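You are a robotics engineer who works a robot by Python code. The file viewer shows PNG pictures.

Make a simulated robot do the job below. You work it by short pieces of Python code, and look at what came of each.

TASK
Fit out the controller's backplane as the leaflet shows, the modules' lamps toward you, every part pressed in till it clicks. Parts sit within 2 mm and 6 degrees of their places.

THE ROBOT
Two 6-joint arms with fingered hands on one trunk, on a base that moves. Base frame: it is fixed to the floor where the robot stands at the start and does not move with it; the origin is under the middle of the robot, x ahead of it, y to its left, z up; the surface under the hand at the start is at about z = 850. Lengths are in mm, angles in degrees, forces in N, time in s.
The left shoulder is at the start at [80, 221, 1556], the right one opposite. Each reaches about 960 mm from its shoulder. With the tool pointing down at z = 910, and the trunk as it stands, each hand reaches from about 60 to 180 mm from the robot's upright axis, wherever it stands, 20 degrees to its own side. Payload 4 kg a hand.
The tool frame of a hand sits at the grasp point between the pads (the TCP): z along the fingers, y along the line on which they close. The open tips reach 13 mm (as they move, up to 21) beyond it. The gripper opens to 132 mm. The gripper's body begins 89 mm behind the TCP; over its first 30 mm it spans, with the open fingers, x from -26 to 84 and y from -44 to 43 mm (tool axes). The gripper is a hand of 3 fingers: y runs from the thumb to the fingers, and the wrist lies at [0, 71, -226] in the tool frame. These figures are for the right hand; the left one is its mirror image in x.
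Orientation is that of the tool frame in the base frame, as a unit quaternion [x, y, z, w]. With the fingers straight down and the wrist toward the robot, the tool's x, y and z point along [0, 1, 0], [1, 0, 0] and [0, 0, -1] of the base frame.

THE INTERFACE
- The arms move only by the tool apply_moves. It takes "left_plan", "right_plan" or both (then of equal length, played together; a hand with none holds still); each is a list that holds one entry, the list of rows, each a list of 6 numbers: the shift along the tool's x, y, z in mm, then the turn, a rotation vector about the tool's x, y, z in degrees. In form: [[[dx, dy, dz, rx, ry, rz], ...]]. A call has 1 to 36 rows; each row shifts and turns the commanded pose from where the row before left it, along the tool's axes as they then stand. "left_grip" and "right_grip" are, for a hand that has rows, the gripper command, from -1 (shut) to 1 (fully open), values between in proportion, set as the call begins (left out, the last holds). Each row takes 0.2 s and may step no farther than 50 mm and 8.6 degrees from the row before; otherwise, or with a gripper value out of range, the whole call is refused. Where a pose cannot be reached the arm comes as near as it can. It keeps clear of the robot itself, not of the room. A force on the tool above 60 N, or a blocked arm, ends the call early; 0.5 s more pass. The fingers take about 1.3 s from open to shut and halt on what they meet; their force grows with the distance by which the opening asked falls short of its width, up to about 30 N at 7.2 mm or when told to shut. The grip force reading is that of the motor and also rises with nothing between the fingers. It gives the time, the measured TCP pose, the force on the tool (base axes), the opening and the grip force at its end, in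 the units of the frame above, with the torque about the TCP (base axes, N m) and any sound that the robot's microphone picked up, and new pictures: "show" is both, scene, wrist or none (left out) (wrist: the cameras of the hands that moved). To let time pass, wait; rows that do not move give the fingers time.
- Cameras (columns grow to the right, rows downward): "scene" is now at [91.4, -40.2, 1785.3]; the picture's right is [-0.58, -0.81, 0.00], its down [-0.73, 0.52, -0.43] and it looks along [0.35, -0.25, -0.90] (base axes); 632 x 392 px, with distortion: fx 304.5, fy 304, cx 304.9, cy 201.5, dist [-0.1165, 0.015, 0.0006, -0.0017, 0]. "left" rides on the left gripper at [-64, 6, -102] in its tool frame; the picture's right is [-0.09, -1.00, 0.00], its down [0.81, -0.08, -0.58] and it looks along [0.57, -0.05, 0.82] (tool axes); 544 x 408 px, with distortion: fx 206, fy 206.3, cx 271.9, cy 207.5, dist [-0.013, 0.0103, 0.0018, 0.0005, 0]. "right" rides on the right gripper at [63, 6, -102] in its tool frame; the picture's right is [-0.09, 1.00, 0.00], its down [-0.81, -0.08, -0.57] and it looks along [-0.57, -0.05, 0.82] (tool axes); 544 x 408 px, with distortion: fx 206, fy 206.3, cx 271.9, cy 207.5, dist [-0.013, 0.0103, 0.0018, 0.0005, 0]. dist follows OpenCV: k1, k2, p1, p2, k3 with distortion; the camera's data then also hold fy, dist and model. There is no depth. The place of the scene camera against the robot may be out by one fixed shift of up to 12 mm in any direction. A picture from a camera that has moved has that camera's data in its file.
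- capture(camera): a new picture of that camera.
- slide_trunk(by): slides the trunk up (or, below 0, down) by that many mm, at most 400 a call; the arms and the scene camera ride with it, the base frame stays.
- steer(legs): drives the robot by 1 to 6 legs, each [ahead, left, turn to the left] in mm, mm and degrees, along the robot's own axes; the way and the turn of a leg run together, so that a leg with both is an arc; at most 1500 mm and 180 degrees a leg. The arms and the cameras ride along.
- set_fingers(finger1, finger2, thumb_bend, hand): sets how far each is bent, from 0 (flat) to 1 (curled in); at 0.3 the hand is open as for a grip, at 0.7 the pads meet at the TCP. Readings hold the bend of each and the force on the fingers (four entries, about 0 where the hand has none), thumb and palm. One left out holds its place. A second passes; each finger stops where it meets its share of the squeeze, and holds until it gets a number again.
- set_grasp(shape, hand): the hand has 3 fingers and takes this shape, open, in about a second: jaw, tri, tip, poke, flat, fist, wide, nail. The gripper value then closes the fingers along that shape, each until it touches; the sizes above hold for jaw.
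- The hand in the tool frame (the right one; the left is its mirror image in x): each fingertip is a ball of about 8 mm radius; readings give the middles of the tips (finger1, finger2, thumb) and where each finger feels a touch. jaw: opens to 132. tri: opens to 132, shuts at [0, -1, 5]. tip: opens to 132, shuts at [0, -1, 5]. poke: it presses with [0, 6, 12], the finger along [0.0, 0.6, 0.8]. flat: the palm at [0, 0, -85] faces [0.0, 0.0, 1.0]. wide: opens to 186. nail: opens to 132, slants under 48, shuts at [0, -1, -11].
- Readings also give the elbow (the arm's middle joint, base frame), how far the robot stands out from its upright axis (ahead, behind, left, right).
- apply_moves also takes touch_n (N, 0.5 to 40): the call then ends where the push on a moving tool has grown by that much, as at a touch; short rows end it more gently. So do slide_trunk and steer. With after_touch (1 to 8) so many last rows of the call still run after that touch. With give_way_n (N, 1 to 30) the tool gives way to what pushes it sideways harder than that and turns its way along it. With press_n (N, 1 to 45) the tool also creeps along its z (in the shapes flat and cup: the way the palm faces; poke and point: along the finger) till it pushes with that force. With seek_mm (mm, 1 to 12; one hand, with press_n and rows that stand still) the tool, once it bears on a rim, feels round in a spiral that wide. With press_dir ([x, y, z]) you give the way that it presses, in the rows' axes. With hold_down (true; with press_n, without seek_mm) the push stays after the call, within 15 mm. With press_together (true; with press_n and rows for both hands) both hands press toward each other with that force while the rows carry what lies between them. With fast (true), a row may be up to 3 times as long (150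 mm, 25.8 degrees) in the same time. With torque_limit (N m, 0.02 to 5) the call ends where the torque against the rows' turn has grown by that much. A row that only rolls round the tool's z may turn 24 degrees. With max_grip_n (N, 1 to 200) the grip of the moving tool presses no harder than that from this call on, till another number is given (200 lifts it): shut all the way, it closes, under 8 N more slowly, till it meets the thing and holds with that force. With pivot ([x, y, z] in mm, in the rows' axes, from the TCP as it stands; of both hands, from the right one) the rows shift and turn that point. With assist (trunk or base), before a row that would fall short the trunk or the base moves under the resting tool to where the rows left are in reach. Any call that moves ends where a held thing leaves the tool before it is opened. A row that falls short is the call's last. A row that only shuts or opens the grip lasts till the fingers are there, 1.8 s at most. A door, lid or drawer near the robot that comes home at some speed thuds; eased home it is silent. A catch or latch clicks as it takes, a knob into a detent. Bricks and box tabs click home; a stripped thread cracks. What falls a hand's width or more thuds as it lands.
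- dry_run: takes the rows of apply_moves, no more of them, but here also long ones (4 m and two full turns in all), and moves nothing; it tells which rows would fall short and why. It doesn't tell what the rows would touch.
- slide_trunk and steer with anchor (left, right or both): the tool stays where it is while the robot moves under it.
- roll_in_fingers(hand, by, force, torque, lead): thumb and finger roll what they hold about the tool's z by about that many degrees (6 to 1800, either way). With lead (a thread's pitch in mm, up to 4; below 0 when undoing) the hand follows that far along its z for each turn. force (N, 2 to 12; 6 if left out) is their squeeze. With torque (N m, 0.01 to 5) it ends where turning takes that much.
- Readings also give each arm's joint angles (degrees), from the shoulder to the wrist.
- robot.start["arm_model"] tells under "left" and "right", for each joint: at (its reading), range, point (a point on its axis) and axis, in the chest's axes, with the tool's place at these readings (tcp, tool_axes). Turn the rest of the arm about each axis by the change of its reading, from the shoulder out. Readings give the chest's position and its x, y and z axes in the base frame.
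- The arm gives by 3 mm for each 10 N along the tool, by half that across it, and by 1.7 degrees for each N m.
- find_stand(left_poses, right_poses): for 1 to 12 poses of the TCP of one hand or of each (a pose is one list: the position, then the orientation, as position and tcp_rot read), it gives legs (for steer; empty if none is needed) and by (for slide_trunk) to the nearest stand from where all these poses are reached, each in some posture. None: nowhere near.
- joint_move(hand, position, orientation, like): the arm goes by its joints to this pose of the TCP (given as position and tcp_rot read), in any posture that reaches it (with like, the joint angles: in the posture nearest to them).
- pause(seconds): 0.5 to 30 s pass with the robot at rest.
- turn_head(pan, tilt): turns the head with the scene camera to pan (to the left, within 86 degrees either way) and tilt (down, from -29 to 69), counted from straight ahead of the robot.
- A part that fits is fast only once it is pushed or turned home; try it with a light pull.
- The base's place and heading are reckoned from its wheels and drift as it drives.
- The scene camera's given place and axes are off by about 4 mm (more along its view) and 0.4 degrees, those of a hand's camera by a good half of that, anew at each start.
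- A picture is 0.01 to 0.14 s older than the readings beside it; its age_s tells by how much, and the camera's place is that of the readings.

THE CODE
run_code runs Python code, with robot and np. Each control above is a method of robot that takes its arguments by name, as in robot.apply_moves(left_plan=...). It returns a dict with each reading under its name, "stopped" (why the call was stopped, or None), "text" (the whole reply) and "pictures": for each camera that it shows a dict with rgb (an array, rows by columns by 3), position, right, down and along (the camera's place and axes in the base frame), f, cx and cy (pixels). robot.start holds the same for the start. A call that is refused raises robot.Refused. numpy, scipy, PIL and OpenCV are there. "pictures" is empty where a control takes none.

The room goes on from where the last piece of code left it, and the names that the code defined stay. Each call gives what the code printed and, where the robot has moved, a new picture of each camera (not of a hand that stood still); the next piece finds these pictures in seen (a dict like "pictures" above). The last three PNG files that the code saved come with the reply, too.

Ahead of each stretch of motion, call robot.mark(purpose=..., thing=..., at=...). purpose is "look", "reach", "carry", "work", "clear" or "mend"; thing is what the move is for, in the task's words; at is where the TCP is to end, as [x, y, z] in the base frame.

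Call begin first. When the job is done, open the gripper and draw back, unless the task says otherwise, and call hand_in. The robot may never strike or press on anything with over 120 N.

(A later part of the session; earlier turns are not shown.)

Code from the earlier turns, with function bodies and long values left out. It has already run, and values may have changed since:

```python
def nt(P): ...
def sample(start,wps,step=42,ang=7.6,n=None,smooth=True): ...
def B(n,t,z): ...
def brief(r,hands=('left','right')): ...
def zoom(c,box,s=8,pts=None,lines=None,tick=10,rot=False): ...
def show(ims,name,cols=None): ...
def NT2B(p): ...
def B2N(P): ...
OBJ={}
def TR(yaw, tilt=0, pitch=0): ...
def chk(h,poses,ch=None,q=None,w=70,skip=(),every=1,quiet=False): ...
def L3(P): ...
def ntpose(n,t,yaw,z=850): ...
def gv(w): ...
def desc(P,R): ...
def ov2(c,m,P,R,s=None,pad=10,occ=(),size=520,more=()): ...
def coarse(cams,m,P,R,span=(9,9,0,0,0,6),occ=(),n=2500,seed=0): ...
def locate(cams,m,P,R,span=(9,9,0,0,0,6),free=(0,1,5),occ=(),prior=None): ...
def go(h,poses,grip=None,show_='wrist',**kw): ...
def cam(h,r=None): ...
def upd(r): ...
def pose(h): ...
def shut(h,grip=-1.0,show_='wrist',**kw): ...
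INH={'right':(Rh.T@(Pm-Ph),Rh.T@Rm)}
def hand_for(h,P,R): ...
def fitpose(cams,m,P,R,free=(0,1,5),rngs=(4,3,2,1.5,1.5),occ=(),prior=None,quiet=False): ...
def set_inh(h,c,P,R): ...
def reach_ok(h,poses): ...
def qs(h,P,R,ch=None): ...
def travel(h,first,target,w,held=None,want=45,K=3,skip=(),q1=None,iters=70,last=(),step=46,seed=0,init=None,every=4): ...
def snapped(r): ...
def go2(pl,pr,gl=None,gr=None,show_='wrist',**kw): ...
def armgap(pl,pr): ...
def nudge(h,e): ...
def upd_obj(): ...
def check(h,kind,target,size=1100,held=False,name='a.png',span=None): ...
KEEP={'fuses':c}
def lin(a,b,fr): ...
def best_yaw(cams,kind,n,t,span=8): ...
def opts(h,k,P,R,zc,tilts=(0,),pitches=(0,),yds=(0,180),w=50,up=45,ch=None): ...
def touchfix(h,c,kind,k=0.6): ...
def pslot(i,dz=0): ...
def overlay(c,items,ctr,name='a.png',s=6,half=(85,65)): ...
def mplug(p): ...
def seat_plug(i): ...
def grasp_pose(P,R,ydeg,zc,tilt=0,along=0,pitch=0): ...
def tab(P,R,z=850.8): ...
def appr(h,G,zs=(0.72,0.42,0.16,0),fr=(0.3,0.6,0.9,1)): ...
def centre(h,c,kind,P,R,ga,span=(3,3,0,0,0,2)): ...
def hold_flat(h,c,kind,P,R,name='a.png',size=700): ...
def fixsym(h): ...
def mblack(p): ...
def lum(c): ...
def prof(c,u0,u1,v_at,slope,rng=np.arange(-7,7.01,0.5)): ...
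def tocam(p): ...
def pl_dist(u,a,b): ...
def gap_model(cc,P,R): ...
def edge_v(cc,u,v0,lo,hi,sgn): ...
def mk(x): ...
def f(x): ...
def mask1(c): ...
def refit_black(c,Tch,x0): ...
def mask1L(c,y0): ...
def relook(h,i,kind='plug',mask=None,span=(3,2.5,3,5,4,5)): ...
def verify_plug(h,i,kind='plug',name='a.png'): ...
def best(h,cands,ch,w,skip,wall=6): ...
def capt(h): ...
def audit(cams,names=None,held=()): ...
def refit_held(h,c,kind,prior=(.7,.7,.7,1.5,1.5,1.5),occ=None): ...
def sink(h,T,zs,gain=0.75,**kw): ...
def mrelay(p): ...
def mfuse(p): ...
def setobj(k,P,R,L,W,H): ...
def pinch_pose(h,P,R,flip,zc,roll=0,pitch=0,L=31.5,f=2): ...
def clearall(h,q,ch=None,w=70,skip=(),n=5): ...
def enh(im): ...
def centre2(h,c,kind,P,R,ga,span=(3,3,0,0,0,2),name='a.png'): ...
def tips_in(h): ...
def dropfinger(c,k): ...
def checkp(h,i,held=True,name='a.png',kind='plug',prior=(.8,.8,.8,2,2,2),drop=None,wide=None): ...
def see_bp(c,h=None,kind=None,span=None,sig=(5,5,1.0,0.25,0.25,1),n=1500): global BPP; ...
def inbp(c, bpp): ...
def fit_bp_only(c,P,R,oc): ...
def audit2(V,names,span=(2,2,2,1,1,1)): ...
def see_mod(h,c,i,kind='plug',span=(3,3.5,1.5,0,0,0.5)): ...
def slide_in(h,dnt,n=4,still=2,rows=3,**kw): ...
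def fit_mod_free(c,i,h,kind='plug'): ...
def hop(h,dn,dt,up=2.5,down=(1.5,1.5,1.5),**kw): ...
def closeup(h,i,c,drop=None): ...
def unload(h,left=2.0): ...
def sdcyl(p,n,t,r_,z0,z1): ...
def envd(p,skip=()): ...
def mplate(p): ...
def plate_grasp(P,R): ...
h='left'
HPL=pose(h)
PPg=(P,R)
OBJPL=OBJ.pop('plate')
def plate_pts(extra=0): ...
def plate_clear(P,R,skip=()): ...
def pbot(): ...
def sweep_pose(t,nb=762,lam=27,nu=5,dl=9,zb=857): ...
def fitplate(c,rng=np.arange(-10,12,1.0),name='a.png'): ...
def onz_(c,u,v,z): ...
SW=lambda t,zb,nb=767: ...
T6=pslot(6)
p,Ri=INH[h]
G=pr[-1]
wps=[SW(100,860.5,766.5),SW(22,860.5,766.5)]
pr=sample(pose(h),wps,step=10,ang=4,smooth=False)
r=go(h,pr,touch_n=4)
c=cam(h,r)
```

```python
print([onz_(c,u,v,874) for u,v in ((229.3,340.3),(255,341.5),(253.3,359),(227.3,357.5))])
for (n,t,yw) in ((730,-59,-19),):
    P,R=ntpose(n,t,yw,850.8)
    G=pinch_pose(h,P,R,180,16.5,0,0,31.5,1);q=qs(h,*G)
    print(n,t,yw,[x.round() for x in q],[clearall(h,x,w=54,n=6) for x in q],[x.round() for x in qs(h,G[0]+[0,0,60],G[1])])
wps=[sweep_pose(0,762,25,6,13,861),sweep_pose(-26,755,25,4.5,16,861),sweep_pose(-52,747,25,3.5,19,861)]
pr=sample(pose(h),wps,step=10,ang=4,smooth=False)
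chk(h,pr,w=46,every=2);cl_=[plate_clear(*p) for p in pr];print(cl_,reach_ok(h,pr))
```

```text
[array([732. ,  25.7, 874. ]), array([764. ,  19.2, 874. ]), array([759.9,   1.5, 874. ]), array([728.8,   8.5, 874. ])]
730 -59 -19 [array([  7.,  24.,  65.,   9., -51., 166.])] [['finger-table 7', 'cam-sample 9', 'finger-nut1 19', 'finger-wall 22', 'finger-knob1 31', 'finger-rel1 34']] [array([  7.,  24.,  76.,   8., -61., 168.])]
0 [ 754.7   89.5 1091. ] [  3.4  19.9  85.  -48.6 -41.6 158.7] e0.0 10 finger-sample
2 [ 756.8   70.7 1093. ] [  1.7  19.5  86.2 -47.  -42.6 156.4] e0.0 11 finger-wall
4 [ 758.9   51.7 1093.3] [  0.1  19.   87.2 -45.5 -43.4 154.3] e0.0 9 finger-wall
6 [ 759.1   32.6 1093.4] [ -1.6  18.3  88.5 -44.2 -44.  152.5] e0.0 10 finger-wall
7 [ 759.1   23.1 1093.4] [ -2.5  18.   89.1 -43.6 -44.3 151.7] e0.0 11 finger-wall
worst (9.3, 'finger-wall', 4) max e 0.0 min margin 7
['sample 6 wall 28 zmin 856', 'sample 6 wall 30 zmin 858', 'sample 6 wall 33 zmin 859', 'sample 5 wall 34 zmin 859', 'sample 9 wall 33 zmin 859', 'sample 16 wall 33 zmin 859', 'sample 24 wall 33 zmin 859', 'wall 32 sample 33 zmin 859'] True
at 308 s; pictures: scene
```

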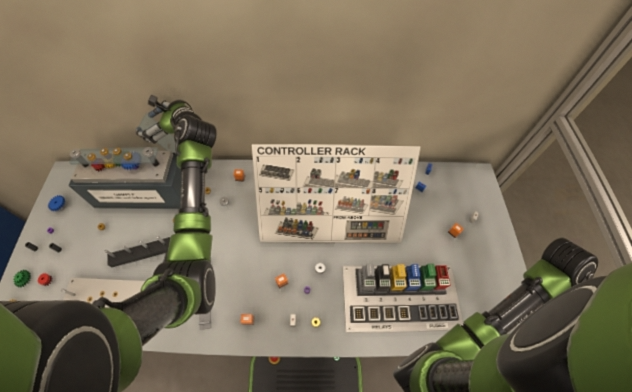

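```python
wps=[sweep_pose(0,762.5,25,6,14,861),sweep_pose(-26,755.5,25,5,19,861),sweep_pose(-54,746,25,4,23,861)]
pr=sample(pose(h),wps,step=10,ang=4,smooth=False)
chk(h,pr,w=46,every=3);print([plate_clear(*p) for p in pr])
robot.mark(purpose='work',thing='red plug, pushed out from behind the sample box',at=L3(pr[-1][0]))
r=go(h,pr,touch_n=4,show_='both')
print(r['left_finger forces'],r.get('left_touch'),r['left_wrist_torque'])
c=cam(h,r);KEEP['gap5']=c;fitplate(c,np.arange(-4,5,1.),name=None)
show([enh(zoom(c,(205,300,300,400),9))],'a.png')
```

```text
0 [ 755.3   90.2 1090.9] [  3.6  19.8  85.  -48.2 -41.2 158.3] e0.0 10 finger-sample
3 [ 759.6   63.8 1093.3] [  1.6  18.6  87.4 -44.3 -41.2 153.4] e0.0 9 finger-wall
6 [ 761.4   37.  1093.7] [ -0.4  17.2  89.7 -40.7 -41.  149. ] e0.0 9 finger-wall
8 [ 761.2   19.  1093.9] [ -1.8  16.3  91.2 -38.9 -41.3 146.7] e0.0 11 finger-wall
worst (8.7, 'finger-wall', 5) max e 0.0 min margin 8
['sample 7 wall 28 zmin 856', 'sample 7 wall 30 zmin 858', 'sample 7 wall 32 zmin 858', 'sample 7 wall 32 zmin 859', 'sample 8 wall 31 zmin 859', 'sample 13 wall 30 zmin 859', 'sample 20 wall 30 zmin 859', 'sample 27 wall 31 zmin 859', 'wall 31 sample 35 zmin 859']
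t 312.3 stopped: None
left pos [ 715.3 -259.3 1094.1] F [ 0.4  0.2 -0.9] w 45.6 gf 30.4 q [ -1.7  15.6  92.5 -38.2 -41.4 145.8]
  > left joints allow a turn about the tool's z of: [140.0, -10.0]
  nt [ 760.6   18.5 1094.9] err [-0.6 -0.5  1.1] rot err [0.03, 0.05, -0.3]
[13.9, 16.8, 0.0, 0.0, 30.6, 0.0] [[-12.1, 24.7, 4.9], [12.1, 24.4, 4.3], [0.6, -25.3, 3.3]] [0.0, -0.02, -0.01]
  extra sag -1.0
fit d [0.19, -0.28, -0.52, 0.04, -0.43, 0.02] sd [0.59, 0.22, 0.61, 0.84, 0.23, 0.2] n 227 med|res| 0.07
  inh [113.4  -0.2  16.2]
  tips in part [[126.3, 30.2, 2.7], [102.1, 30.0, 4.6], [113.8, -30.2, 2.9]] touch [[125.9, 25.1, 1.8], [101.9, 24.7, 4.4], [113.5, -25.0, 3.1]] [13.9, 16.8, 0.0, 0.0, 30.6, 0.0]
  bottom [744.1 -56.8 863.1] corners [719.8 -49.7 862.6] [765.1 -70.6 866.1] [723.1 -43.  860.1] [768.3 -64.  863.6]
at 312 s; pictures: scene, left, a.png
```

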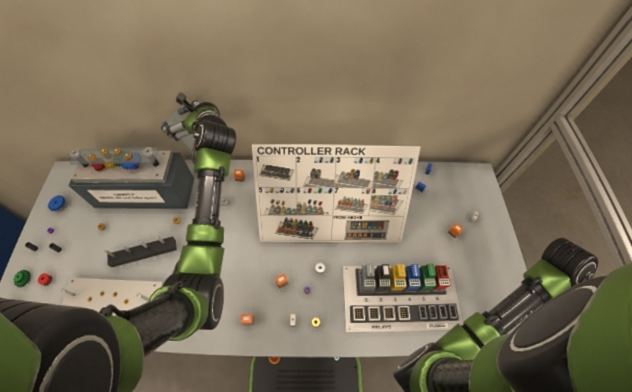

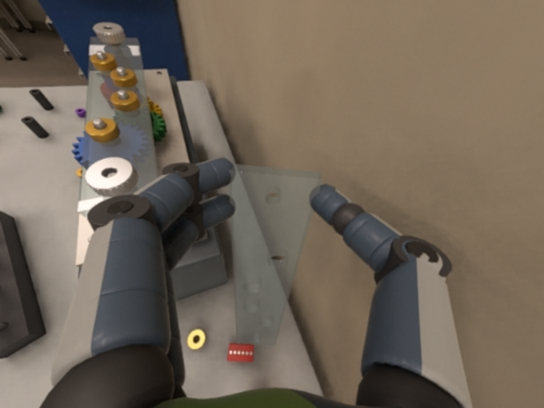

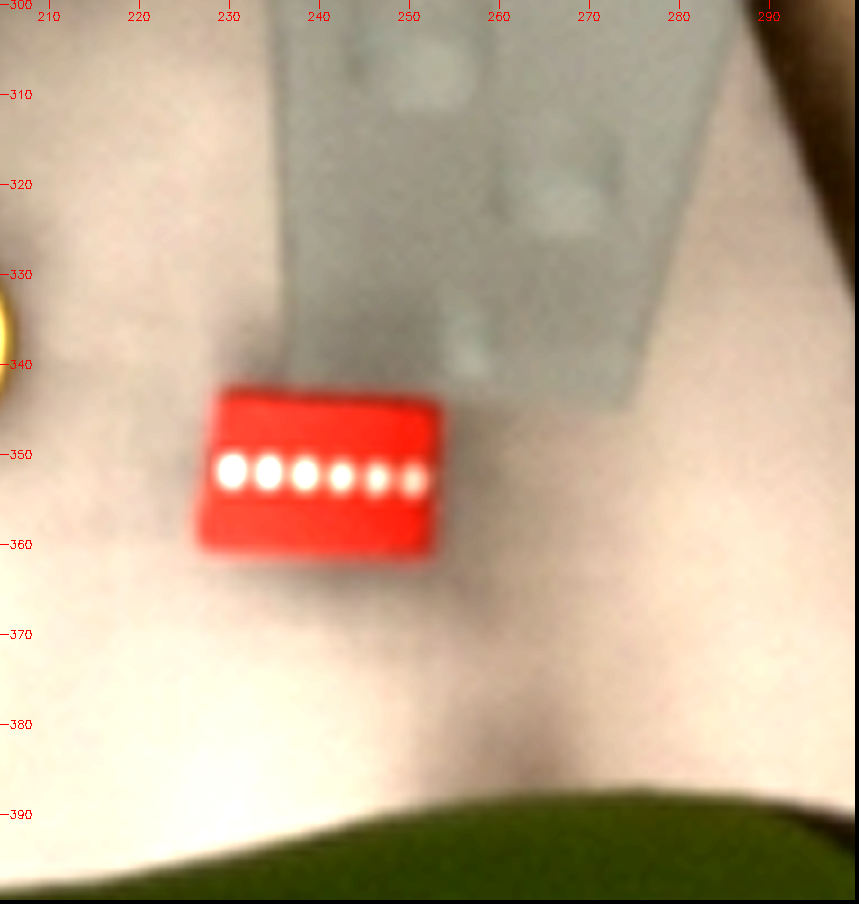

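```python
p0=onz_(c,240,352,874);P,R=coarse([c],'plug',*ntpose(p0[0],p0[1],-26,850.7),span=(5,5,0,0,0,10),n=800);P,R=fitpose([c],'plug',P,R,(0,1,5),(2,1.5,1.2));print(desc(P,R));RED=(P,R);setobj('pred',P,R,32,18,24)
P0,R0=pose(h)
first=[(P0+NT2B(np.array([1.5,4,12.])),R0),(P0+NT2B(np.array([-4,2,48.])),R0)]
wps=first+[(B(690,-15,1158),TR(146,62)),(B(600,-45,1136),TR(126,53)),(B(520,-52,1072),TR(106,34)),(B(478,-52,992),TR(98,13)),(HPL[0]+[0,0,62],HPL[1])]
pr=sample(pose(h),wps,step=38,ang=6.5)
chk(h,pr,w=46,every=2)
S=plate_pts(6)
for P,R in pr:
    W=B2N(S[:,:3]@R.T+P);D=envd(W);k=min((k for k in D),key=lambda k:D[k].min());print(k,round(D[k].min()-4),nt(P+R@pbot()),end=' | ')
print(reach_ok(h,pr))
```

```text
fit d [-0.02, -0.05, -0.03] sd [0.64, 0.27, 1.62] n 47 med|res| 0.32
nt [722.28, -60.59, 850.7] yaw -24.6 tilt(n,t) [0.0, 0.0]
0 [ 760.    21.8 1130.9] [ -1.4  17.4  96.  -34.3 -45.7 140.8] e0.0 12 finger-wall
2 [ 709.2   -5.9 1156.8] [ -2.   10.7 112.9 -19.8 -55.7 126.1] e0.0 67 finger-wall
4 [ 649.9  -29.6 1153. ] [  0.3   1.6 127.2  -3.  -62.9 113.9] e0.0 97 finger-sample
6 [ 601.   -44.7 1136.4] [  6.5  -6.3 135.6  15.8 -68.6 102. ] e0.0 102 finger-board
8 [ 560.6  -51.2 1112.4] [ 14.   -9.  138.7  30.3 -81.1  94.8] e0.0 116 finger-board
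10 [ 526.   -51.9 1079.2] [ 22.1  -9.8 137.2  42.3 -93.7  88.3] e0.0 125 finger-sample
12 [ 498.5  -52.2 1039.5] [  25.    -8.2  132.3   45.7 -104.7   88.2] e0.0 114 finger-shafts
14 [477.7 -52.  990.9] [  25.5   -5.9  123.8   45.8 -112.4   88.1] e0.0 74 finger-shafts
16 [465.  -52.6 933.6] [  23.1   -3.1  112.2   41.3 -114.1   90.7] e0.0 42 finger-shafts
worst (12.2, 'finger-wall', 0) max e 0.0 min margin -4
pred 23 [743.4 -53.6 899.1] | pred 40 [712.4 -65.1 920.8] | pred 48 [666.1 -83.8 929.3] | knob1 51 [619.  -98.3 933.8] | knob1 52 [ 576.1 -108.8  933.9] | board 67 [ 535.4 -116.1  931.4] | table 64 [ 498.1 -120.2  928.1] | stand 55 [ 457.8 -122.4  927.7] | stand 48 [ 419.1 -120.4  925.6] | stand 41 [ 383.2 -115.   922.3] | stand 35 [ 350.5 -107.5  918.5] | stand 32 [ 319.9 -101.8  917.6] | stand 30 [291.5 -96.9 917.5] | stand 28 [267.2 -90.8 916.4] | stand 25 [247.7 -84.3 915. ] | stand 23 [233.6 -85.4 913.5] | stand 22 [224.1 -86.4 910. ] | True
at 312 s; pictures: scene
```

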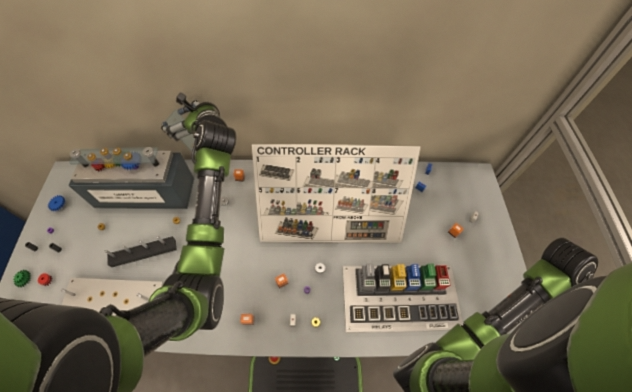

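```python
s0=(P0+NT2B(np.array([1.8,4,7.])),R0)
wps=[(P0+NT2B(np.array([-3,3,46.])),R0),(B(690,-15,1158),TR(146,62)),(B(600,-45,1136),TR(126,53)),(B(520,-52,1070),TR(106,34)),(B(478,-52,987),TR(98,13)),(HPL[0]+[0,0,50],HPL[1])]
pr=[s0]+sample(s0,wps,step=38,ang=6.5)
chk(h,pr,w=46,quiet=True)
robot.mark(purpose='carry',thing='clear plate, back to its stand',at=L3(HPL[0]))
r=go(h,pr,show_='both')
print(r['left_finger forces'],r.get('left_touch'),r['left_wrist_torque'])
c=cam(h,r);KEEP['back1']=c;P,R=fitplate(c,np.arange(-4,10,1.));print(desc(P,R),'| was',desc(*PPg))
```

```text
worst (9.7, 'finger-wall', 0) max e 0.0 min margin -3
t 316.5 stopped: None
left pos [ 416.3 -216.5  922.8] F [ 0.3  0.6 -1.3] w 45.6 gf 29.9 q [  23.5   -3.8  111.3   41.  -112.9   89.1]
  > left joints allow a turn about the tool's z of: [0.0, -80.0]
  nt [465.7 -50.4 923.1] err [0.7 2.2 1.6] rot err [-0.07, -0.18, 0.15]
[14.0, 16.2, 0.0, 0.0, 30.3, 0.0] [[-11.3, 25.1, 4.6], [12.7, 24.8, 4.6], [0.0, -25.4, 2.7]] [-0.04, -0.12, -0.01]
  extra sag 5.0
fit d [-0.19, -0.33, -1.02, 0.6, -0.15, 0.29] sd [0.47, 0.12, 0.41, 0.54, 0.3, 0.11] n 223 med|res| 0.04
  inh [111.9  -0.6  27.1]
  tips in part [[126.5, 30.0, 2.0], [102.5, 29.8, 6.1], [113.9, -30.4, 4.0]] touch [[125.3, 25.2, 1.7], [101.7, 24.9, 5.7], [114.3, -25.3, 4.6]] [14.0, 16.2, 0.0, 0.0, 30.3, 0.0]
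  bottom [227.8 -85.  876.3] corners [223.5 -60.4 880.3] [ 230.8 -109.9  880. ] [224.9 -60.2 872.6] [ 232.1 -109.6  872.4]
nt [355.12, -66.47, 895.37] yaw 8.3 tilt(n,t) [-9.9, -1.8] | was nt [352.07, -67.88, 863.84] yaw 8.1 tilt(n,t) [-0.3, 0.3]
at 317 s; pictures: scene, left, a.png
```

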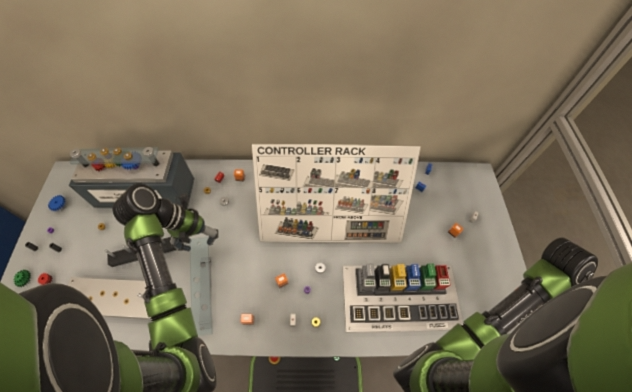

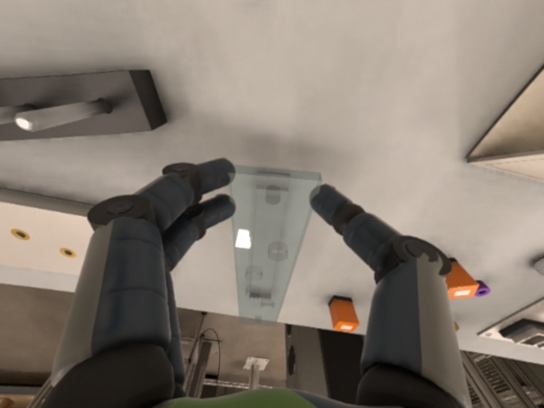

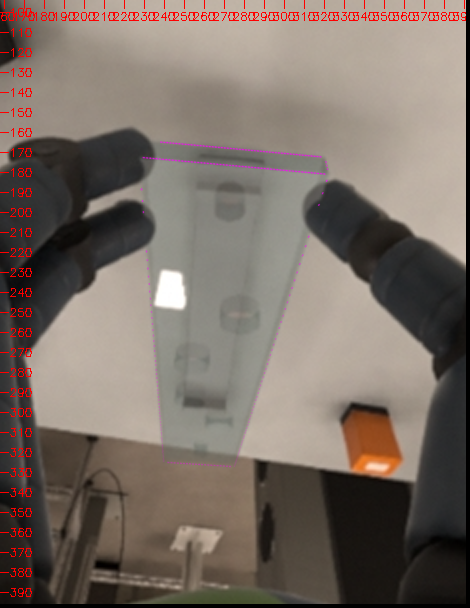

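```python
P0,R0=pose(h)
pr=[(HPL[0]+[0,0,z]+NT2B(np.array([d,0,0.])),HPL[1]) for z,d in ((40,1.5),(31,2),(22,1.5),(14,1),(8,0.5),(3.5,0),(0.8,0))]
r=go(h,pr)
print(r['left_finger forces'],r.get('left_touch'),r['left_wrist_torque'])
c=cam(h,r);P,R=fitplate(c,np.arange(-12,3,1.));print(desc(P,R),'| was',desc(*PPg))
```

```text
t 318.3 stopped: None
left pos [ 412.  -217.8  872. ] F [0.1 0.2 0. ] w 45.7 gf 30.6 q [  23.2   -4.8  103.6   38.9 -106.6   83.9]
  > left joints allow a turn about the tool's z of: [10.0, -80.0]
  nt [463.3 -52.9 872. ] err [-1.7 -0.3 -0.3] rot err [-0.12, 0.41, 0.04]
[13.4, 17.4, 0.0, 0.0, 30.8, 0.0] [[-12.3, 25.3, 5.8], [12.4, 24.8, 4.2], [0.4, -25.2, 4.2]] [0.01, 0.05, 0.01]
  extra sag -9.0
fit d [0.04, -0.06, 0.77, -0.06, 0.15, -0.02] sd [0.33, 0.12, 0.38, 0.63, 0.17, 0.1] n 227 med|res| 0.06
  inh [114.1  -0.7   8.6]
  tips in part [[126.6, 30.1, 3.6], [102.3, 29.9, 3.8], [113.6, -30.6, 3.1]] touch [[126.5, 25.5, 1.8], [101.8, 25.0, 3.7], [113.6, -25.0, 2.6]] [13.4, 17.4, 0.0, 0.0, 30.8, 0.0]
  bottom [221.8 -88.5 867. ] corners [218.1 -63.8 871. ] [ 225.4 -113.3  870.8] [218.2 -63.8 863.2] [ 225.4 -113.2  863. ]
nt [350.41, -69.61, 863.98] yaw 8.4 tilt(n,t) [-0.3, -0.4] | was nt [352.07, -67.88, 863.84] yaw 8.1 tilt(n,t) [-0.3, 0.3]
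at 318 s; pictures: scene, left, a.png
```

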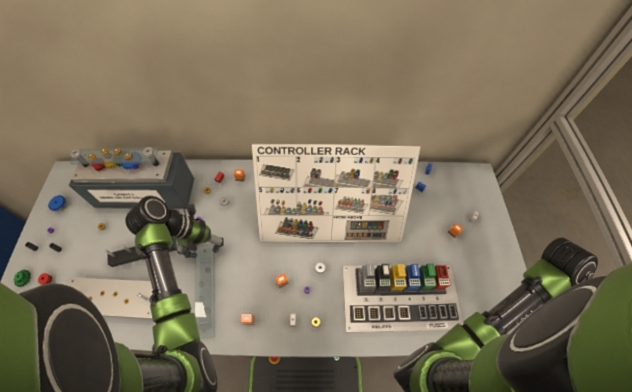

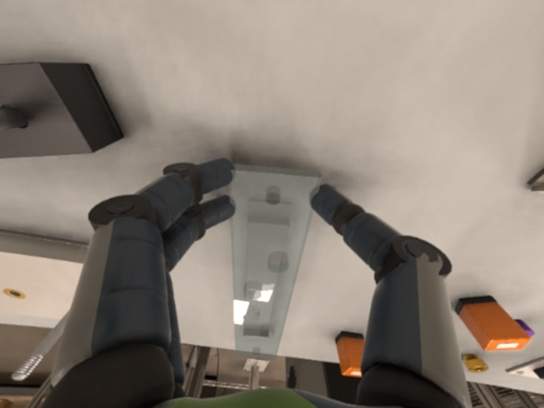

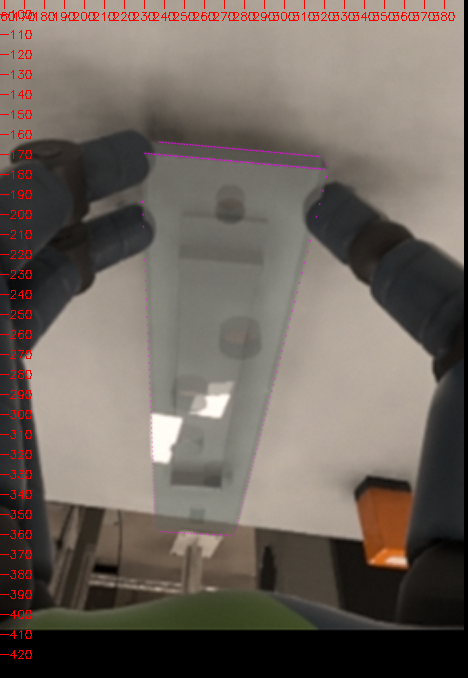

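```python
robot.mark(purpose='clear',thing='clear plate',at=L3(pose(h)[0]+[0,0,40]))
r=shut(h,gv(62),show_='none')
OBJ['plate']=OBJPL;OBJ.pop('stand',None)
ga=(180,16.0,3,0,31.5,1)
G=pinch_pose(h,*tab(*RED),*ga);q=qs(h,*G);print(nt(G[0]),[x.round() for x in q],[clearall(h,x,w=54,n=6,skip=('pred',)) for x in q])
Gp=(G[0]+[0,0,45],G[1]);P0,R0=pose(h)
pr=travel(h,[(P0+[0,0,22],R0)],Gp,w=62,want=25,K=3,last=())
print(reach_ok(h,pr))
```

```text
t 319.5 stopped: None
left pos [ 411.8 -218.1  871.5] F [-0.3  0.5  0.6] w 61.3 gf 0.0 q [  23.2   -4.8  103.6   38.9 -106.4   83.8]
  > left joints allow a turn about the tool's z of: [10.0, -80.0]
  tips [[-12.5, 39.3, 4.7], [11.7, 38.5, 4.7], [0.2, -40.1, 3.6]] ff [0.1, 0.1, 0.1, 0.0, 0.1, 0.0] T [0.01, -0.02, -0.05] nt [462.9 -53.6 871.5]
[720.7 -66.6 870.1] [array([  7.,  22.,  68.,  10., -51., 160.])] [['finger-table 5', 'finger-nut1 15', 'cam-sample 16', 'finger-knob1 22', 'finger-wall 32', 'finger-rel1 33']]
path cost 55 clear [13, 21, 30, 40, 48, 56, 62, 68, 70, 68, 63, 57, 52, 49, 48, 49, 50, 52, 55, 59, 58, 54, 48, 44, 41, 38, 35, 31]
0 [477.7 -53.8 907.6] [  21.1   -3.3  108.3   38.2 -106.9   90.9] e0.0 25 finger-plate
4 [593.6 -66.2 939.8] [  7.8   6.7 102.5  19.6 -84.3 123.2] e0.0 48 finger-knob1
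8 [679.1 -65.8 931.4] [  7.1  15.8  88.   12.  -65.4 153.1] e0.0 42 finger-rel1
9 [720.7 -66.6 915.1] [  6.6  22.1  76.    9.4 -58.3 161.2] e0.0 31 finger-wall
worst (25.3, 'finger-plate', 0) max e 0.0 min margin 3
rows 10
True
at 320 s; pictures: scene, left
```

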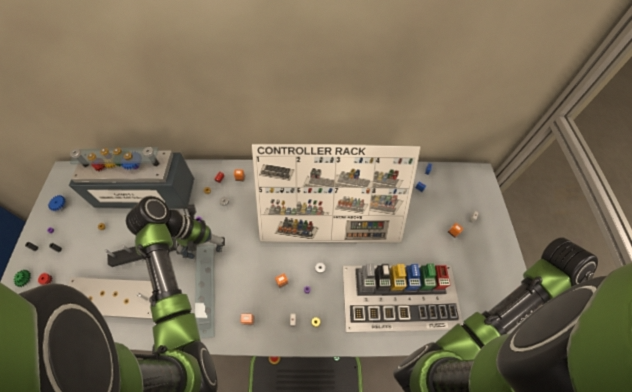

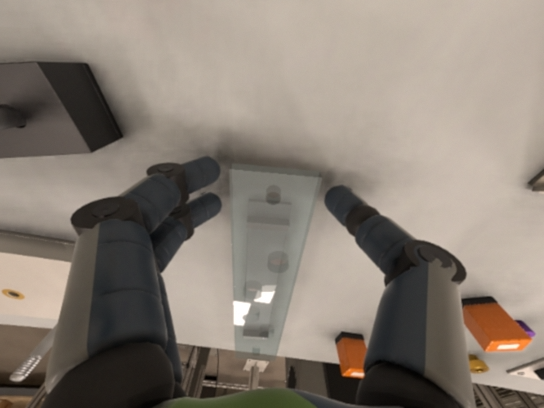

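```python
s0=(P0+[0,0,16],R0);pr=[s0]+pr
robot.mark(purpose='reach',thing='red plug',at=L3(G[0]))
r=go(h,pr)
c=cam(h,r);P,R=locate([c],'plug',*tab(*RED),span=(5,5,0,0,0,8));RED=(P,R);print(desc(P,R));KEEP['red1']=c
show([ov2(c,'plug',P,R,pad=40,size=800)],'a.png')
```

```text
t 322.6 stopped: None
left pos [ 650.8 -327.1  917.3] F [ 0.1 -0.9  0.2] w 61.9 gf 0.1 q [  6.4  21.7  77.3   9.1 -58.7 161.6]
  > left joints allow a turn about the tool's z of: [130.0, 0.0]
  nt [725.1 -68.2 917.5] err [ 4.4 -1.6  2.4] rot err [0.24, -0.29, -0.0]
fit d [0.03, 0.11, -0.09] sd [0.18, 0.14, 0.87] n 91 med|res| 0.20
   nt [723.05, -59.01, 850.8] yaw -24.2 tilt(n,t) [0.0, 0.0]
nt [723.05, -59.01, 850.8] yaw -24.2 tilt(n,t) [0.0, 0.0]
at 323 s; pictures: scene, left, a.png
```

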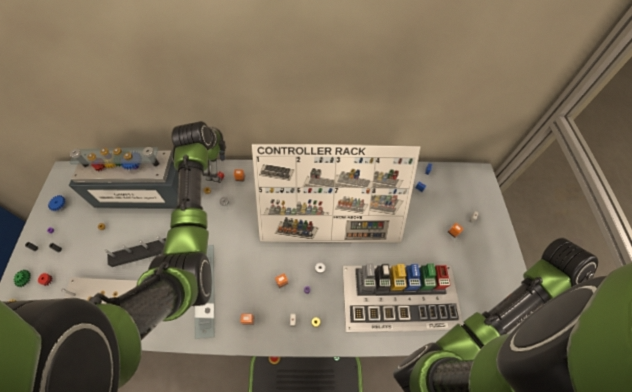

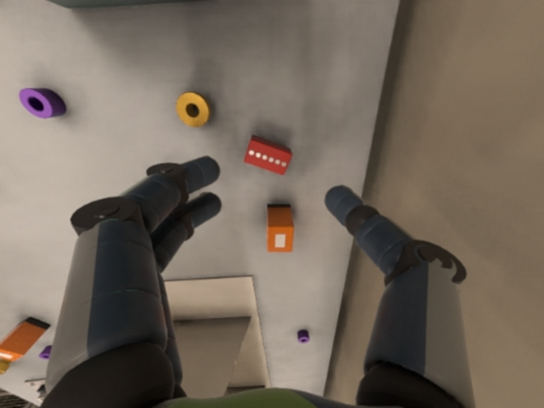

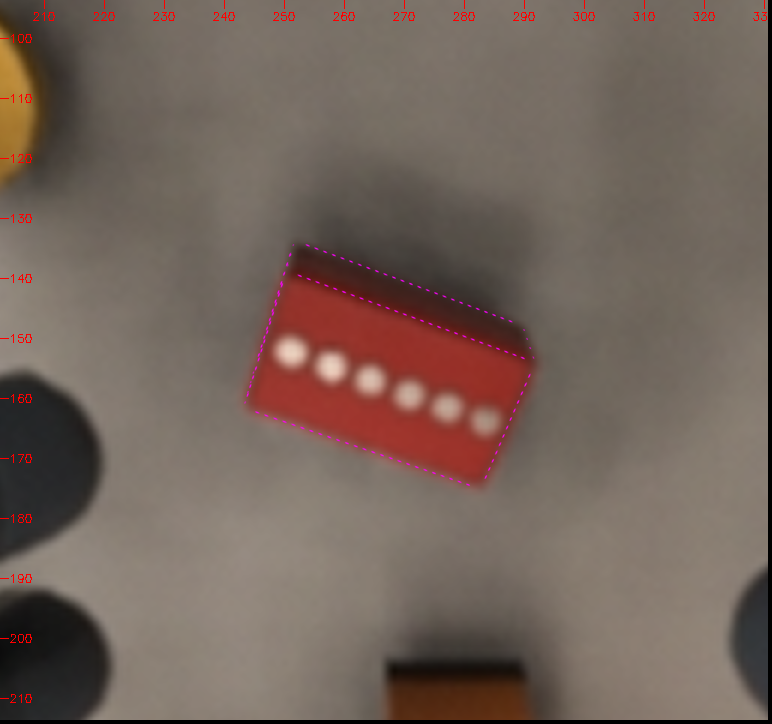

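```python
ga=(180,16.0,2,0,31.5,1)
G=pinch_pose(h,P,R,*ga);pr=appr(h,G);chk(h,pr,w=46,skip=('pred',),quiet=True)
r=go(h,pr,grip=46)
c=cam(h,r);P,R,e=centre2(h,c,'plug',P,R,ga);KEEP['red2']=c;print(r['left_bend'])
```

```text
worst (12.5, 'cam-sample', 3) max e 0.0 min margin 5
t 323.9 stopped: None
left pos [ 646.4 -321.8  867.9] F [0.3 0.5 0.3] w 45.2 gf 0.2 q [  7.2  21.6  69.5  11.3 -51.9 159.3]
  > left joints allow a turn about the tool's z of: [100.0, 0.0]
  nt [720.  -64.9 869. ] err [-1.5  0.1 -1.2] rot err [0.26, 0.01, -0.22]
fit d [0.25, -0.12, -0.26, -0.14] sd [0.17, 0.23, 0.52, 0.61] n 150 med|res| 0.19
   nt [722.88, -59.26, 850.54] yaw -23.7 tilt(n,t) [0.0, 0.0]
   left e [ 0.1 -1.4 -0.9] rot [ 0.   0.2 -0.7]
  tips in part [[-33.4, -2.4, 14.3], [-28.1, -25.3, 13.3], [31.2, 2.1, 14.6]]
[0.56, 0.56, 0.56]
at 324 s; pictures: scene, left, a.png
```

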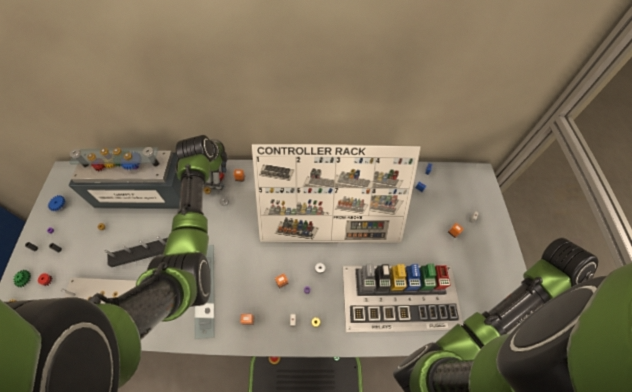

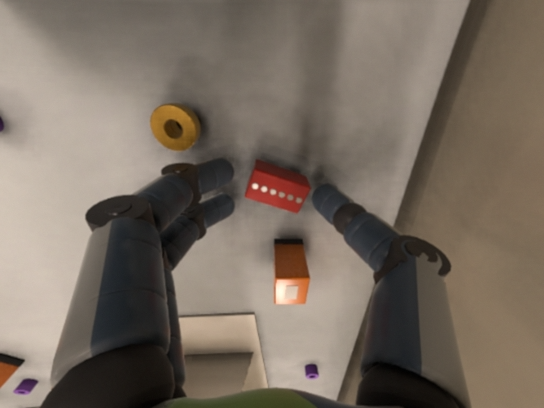

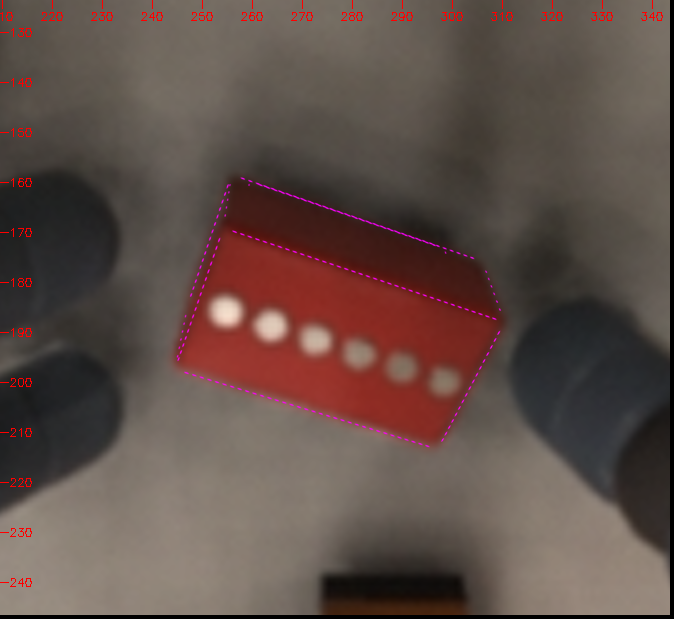

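```python
def pinch(h,f=1,b=0.68,**kw):
    r=upd(robot.set_fingers(hand=h,thumb_bend=b,**{'finger%d'%f:b},**kw));brief(r,(h,))
    print('  tips',r[h+'_fingertips'],'bend',r[h+'_bend'],'ff',r[h+'_finger forces'],'touch',r.get(h+'_touch'),'T',r[h+'_wrist_torque']);return r
r=pinch(h,1,0.68)
c=capt(h);P,R=hold_flat(h,c,'plug',P,R);tips_in(h)
```

```text
t 325.1 stopped: None
left pos [ 648.6 -323.1  871.9] F [ 2.8 -1.3  4.3] w 28.0 gf 17.5 q [  7.1  21.8  69.7  11.2 -52.  159.3]
  tips [[-11.9, 35.1, 10.4], [11.4, 31.7, 4.5], [-0.8, -5.7, 1.6]] bend [0.53, 0.56, 0.75] ff [15.5, 0.1, 0.1, 0.1, 19.1, 0.1] touch [[-9.8, 29.9, 8.9], None, [-2.1, 0.6, 2.4]] T [0.06, -0.01, -0.06]
fit d [0.12, 0.47, -0.02, -0.02, -0.08, -0.34] sd [0.44, 0.56, 1.09, 0.72, 0.76, 1.39] n 126 med|res| 0.00
   nt [719.24, -61.31, 851.77] yaw -24.0 tilt(n,t) [-0.1, 0.0]
  inh [-1.6  2.8 20.1]
  tips in part [[-33.8, 1.1, 9.8], [-24.5, -20.7, 14.8], [8.5, 0.7, 18.5]] touch [[-28.3, 0.4, 11.3], None, [2.0, 0.3, 17.7]] [15.5, 0.1, 0.1, 0.1, 19.1, 0.1]
at 325 s; pictures: scene, left, a.png
```

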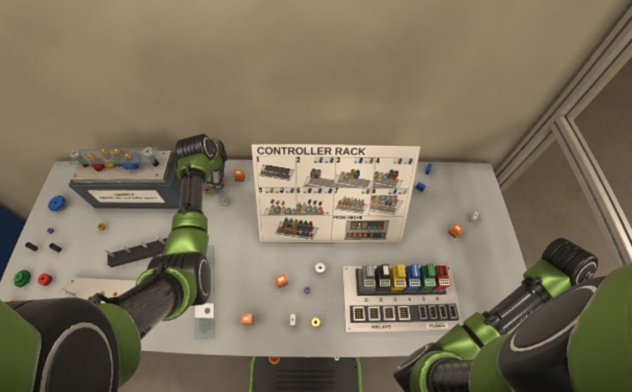

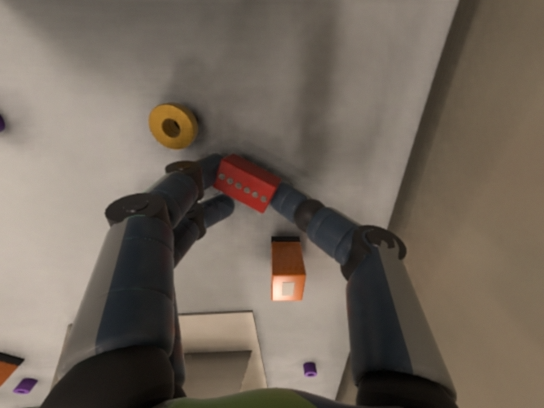

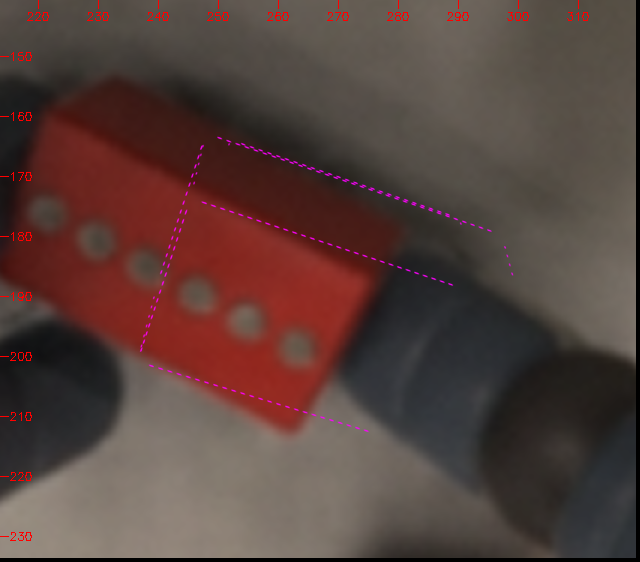

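```python
Ph,Rh=c['tcp'];tp=np.array(r['left_fingertips']);a,b=tp[0],tp[2];ex=(b-a)/np.linalg.norm(b-a);ez=np.array([0,0,-1.]);ez=ez-ex*(ez@ex);ez/=np.linalg.norm(ez);Ri=np.stack([ex,np.cross(ez,ex),ez],1)
P,R=Ph+Rh@((a+b)/2-ez*14.5),Rh@Ri
P,R=coarse([c],'plug',P,R,(3,3,3,10,10,6),n=4000);P,R=fitpose([c],'plug',P,R,range(6),(2,1.5,1.2,1.2),prior=(3,3,3,4,4,4));print(desc(P,R));set_inh(h,c,P,R);tips_in(h)
print([nt(P+R@[x,y,0]) for x in (-13,13) for y in (-6,6)])
show([ov2(c,'plug',P,R,pad=35,size=800)],'a.png');print(r['text'][:1500])
```

```text
fit d [0.2, -0.11, 0.07, -0.4, -0.17, -0.12] sd [0.64, 0.4, 0.8, 0.57, 1.69, 0.93] n 131 med|res| 0.10
nt [710.85, -57.15, 852.56] yaw -28.6 tilt(n,t) [-11.0, 5.9]
  inh [-4.4 11.7 19.3]
  tips in part [[-21.9, -1.2, 14.1], [-10.1, -22.2, 16.6], [21.1, 1.7, 13.5]] touch [[-16.1, -1.5, 14.3], None, [14.7, 0.9, 14.1]] [15.5, 0.1, 0.1, 0.1, 19.1, 0.1]
[array([696.8, -56.4, 849.7]), array([702.6, -45.8, 849.7]), array([719.1, -68.5, 855.4]), array([724.9, -58. , 855.4])]
clock: 325.1
left_position: [648.6, -323.1, 871.9]
left_tcp_rot: [-0.499, 0.867, 0.006, 0.019]
left_force: [2.8, -1.3, 4.3]
left_mean force: [1.16, -0.46, 2.9]
left_wrist_torque: [0.06, -0.01, -0.06]
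left_grip_width: 28.0
left_gripper_force: 17.5
left_shape: fingers
left_bend: [0.53, 0.56, 0.75]
left_finger forces: [15.5, 0.1, 0.1, 0.1, 19.1, 0.1]
left_fingertips: [[-11.9, 35.1, 10.4], [11.4, 31.7, 4.5], [-0.8, -5.7, 1.6]]
left_touch: [[-9.8, 29.9, 8.9], -, [-2.1, 0.6, 2.4]]
left_joint angles: [7.1, 21.8, 0.0, 69.7, 11.2, -52.0, 159.3]
left_elbow: [250.1, -208.4, 1129.3]
right_position: [-72.0, -935.4, 959.6]
right_tcp_rot: [0.512, 0.859, 0.001, 0.001]
right_force: [0.6, -0.3, -0.3]
right_mean force: [0.09, 0.19, 0.0]
right_wrist_torque: [0.01, 0.0, 0.02]
right_grip_width: 29.5
right_gripper_force: 0.1
right_shape: jaw
right_bend: [0.61, 0.61, 0.61]
right_finger forces: [0.0, 0.0, 0.1, 0.0, 0.0, 0.0]
right_fingertips: [[12.0, 22.6, 5.5], [-11.9, 23.3, 4.4], [-0.6, -23.4, 3.8]]
right_joint angles: [56.6, -5.7, 0.0, 119.3, -38.3, -98.0, -117.1]
right_elbow: [-85.0, -581.4, 1085.8]
trunk travel left (down, up): [-713.0, 127.0]
robot x, y, heading: [-73.5, -341.6, -20.9]
stands out: [725.0, 290.0, 368.0, 607.0]
chest position: [-74.7, -345.2, 1458.9]
chest axes: [[0.9321, -0.3621, -0.002], [0.3621, 0.9321, 0.0005], [0.0016, -0.0012, 1.0]]
head pan, tilt: [-0.1, 60.0]
at 325 s; pictures: a.png
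```

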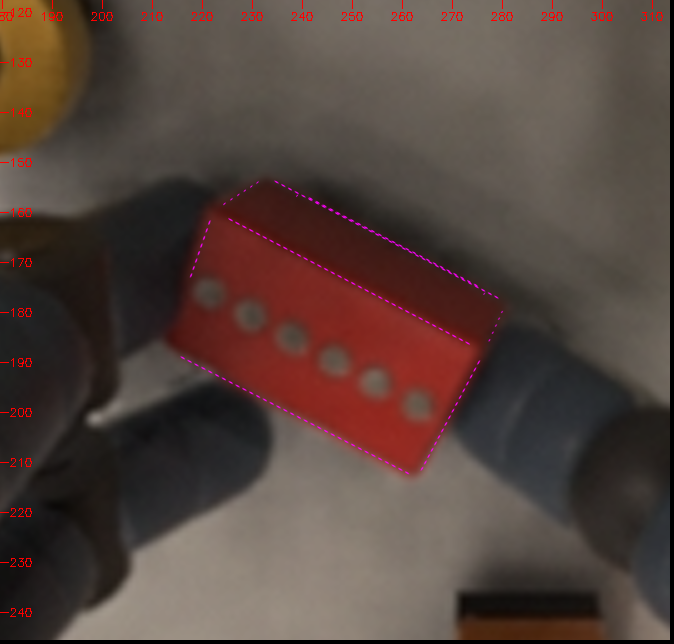

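```python
fixsym(h);print(INH[h])
OBJ.pop('pred',None)
for dz in (36,0):
    G=hand_for(h,*pslot(6,dz));q=qs(h,*G);print(dz,nt(G[0]),B2N(G[1][:,2]).round(2),[x.round() for x in q],[clearall(h,x,w=40,n=5) for x in q])
```

```text
(array([-4.4, 11.7, 19.3]), array([[-0.3,  0.9, -0.1],
       [ 0.9,  0.3,  0.2],
       [ 0.2, -0. , -1. ]]))
36 [ 403.3 -709.8  970.3] [-0.2  0.  -1. ] [array([-67.,  56.,  27., -29., -88., -93.])] [['finger-pgreen 30', 'finger-red 33', 'finger-green 36', 'finger-pblue 61', 'finger-blue 61']]
0 [ 403.5 -709.7  934.3] [-0.2  0.  -1. ] [] []
at 325 s; pictures: none, as the robot has not moved
```

```python
robot.mark(purpose='mend',thing='red plug, grip off centre',at=L3(pose(h)[0]))
r=upd(robot.set_fingers(hand=h,thumb_bend=0.60));brief(r,(h,))
print('  tips',r[h+'_fingertips'],'bend',r[h+'_bend'],'ff',r[h+'_finger forces'],'touch',r.get(h+'_touch'),'T',r[h+'_wrist_torque'])
c=capt(h);show([zoom(c,(180,130,350,250),6)],'a.png')
```

```text
t 326.1 stopped: None
left pos [ 646.9 -321.8  870.3] F [0.3 0.1 2.9] w 50.3 gf 1.5 q [  7.2  21.7  69.4  11.2 -51.9 159.8]
  tips [[-12.2, 33.7, 11.0], [11.4, 31.7, 4.5], [-0.1, -30.1, 4.0]] bend [0.53, 0.56, 0.57] ff [2.5, 0.0, 0.1, 0.0, 0.0, 0.1] touch [[-6.7, 36.0, 18.5], None, None] T [0.07, 0.07, -0.06]
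at 326 s; pictures: scene, left, a.png
```

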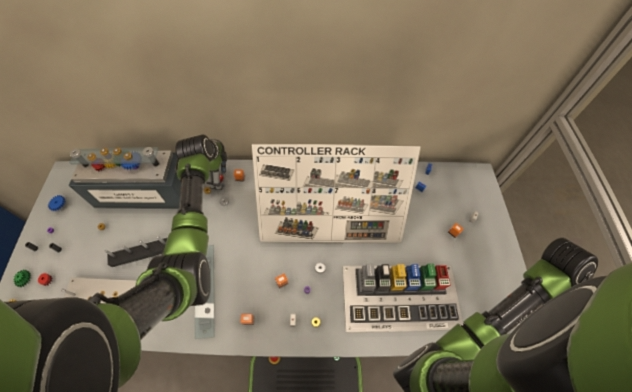

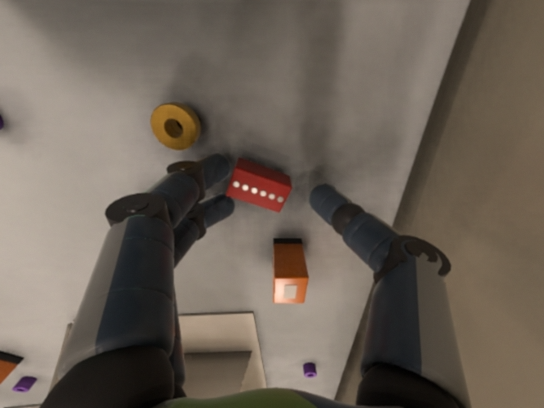

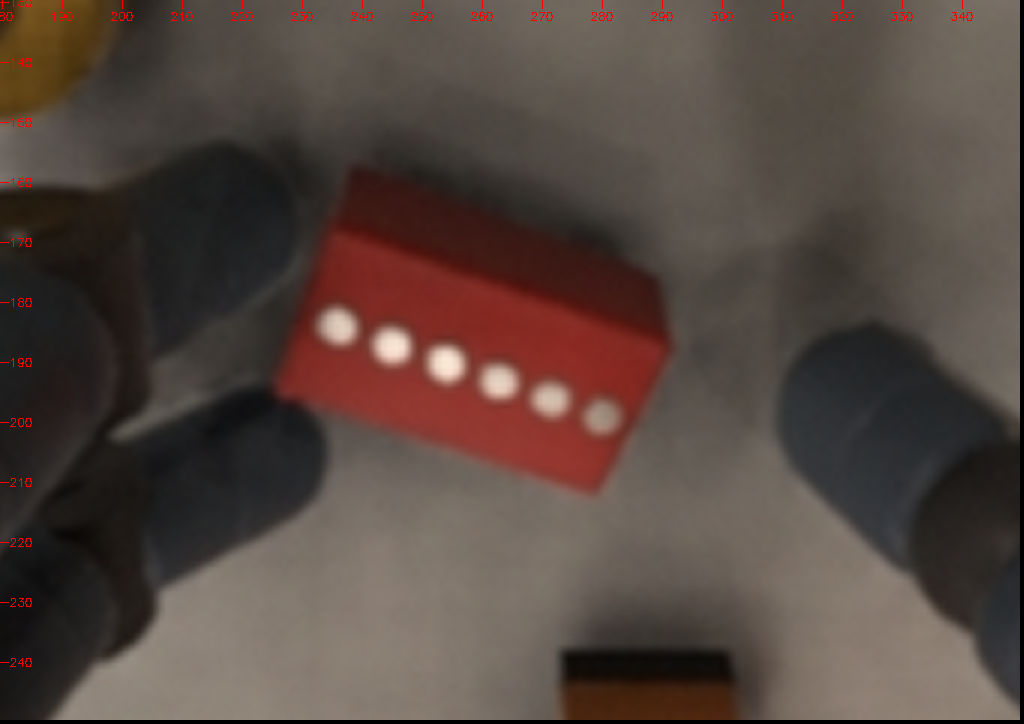

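```python
P,R=locate([c],'plug',*ntpose(716.5,-57,-25,850.8),span=(6,4,0,0,0,8));RED=(P,R)
ga=(180,16.2,2,0,31.5,1)
G=pinch_pose(h,P,R,*ga);P0,R0=pose(h);print(nt(G[0]),R0.T@(G[0]-P0))
G=(G[0]+0.15*(P0-G[0])*[1,1,0],G[1])
pr=[(p+[0,0,dz],Q) for (p,Q),dz in zip(lin((P0,R0),G,(0.55,1,1)),(1.5,0.5,0))];chk(h,pr,w=48,quiet=True)
robot.mark(purpose='mend',thing='red plug, grip off centre',at=L3(G[0]))
r=go(h,pr,grip=48)
c=cam(h,r);P,R,e=centre2(h,c,'plug',P,R,ga);print(r['left_bend'],r['left_shape'],r['left_fingertips'])
```

```text
fit d [0.15, 0.01, 0.33] sd [0.15, 0.08, 0.55] n 130 med|res| 0.13
   nt [712.73, -58.59, 850.8] yaw -24.5 tilt(n,t) [0.0, 0.0]
[711.2 -64.5 870.4] [ 1.   8.4 -0.2]
worst (12.2, 'cam-sample', 2) max e 0.0 min margin 6
t 327.2 stopped: None
left pos [ 639.3 -319.   869.2] F [ 0.6  0.1 -0.6] w 47.5 gf 0.1 q [  7.5  20.4  71.3  11.7 -52.7 159. ]
  > left joints allow a turn about the tool's z of: [110.0, -10.0]
  nt [712.4 -64.8 869.3] err [-0.1 -0.2 -1.1] rot err [-0.03, 0.11, -0.01]
fit d [0.16, 0.01, -0.07, -0.05] sd [0.14, 0.23, 0.51, 0.54] n 150 med|res| 0.16
   nt [712.81, -58.28, 850.73] yaw -24.7 tilt(n,t) [0.0, 0.0]
   left e [-0.4  1.2 -1. ] rot [ 0.1 -0.   0.2]
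  tips in part [[-31.1, -3.2, 13.9], [-24.8, -27.1, 13.3], [34.1, 2.3, 14.6]]
[0.55, 0.55, 0.56] tip [[-11.7, 31.4, 4.8], [13.0, 31.9, 4.6], [0.7, -32.8, 4.2]]
at 327 s; pictures: scene, left, a.png
```

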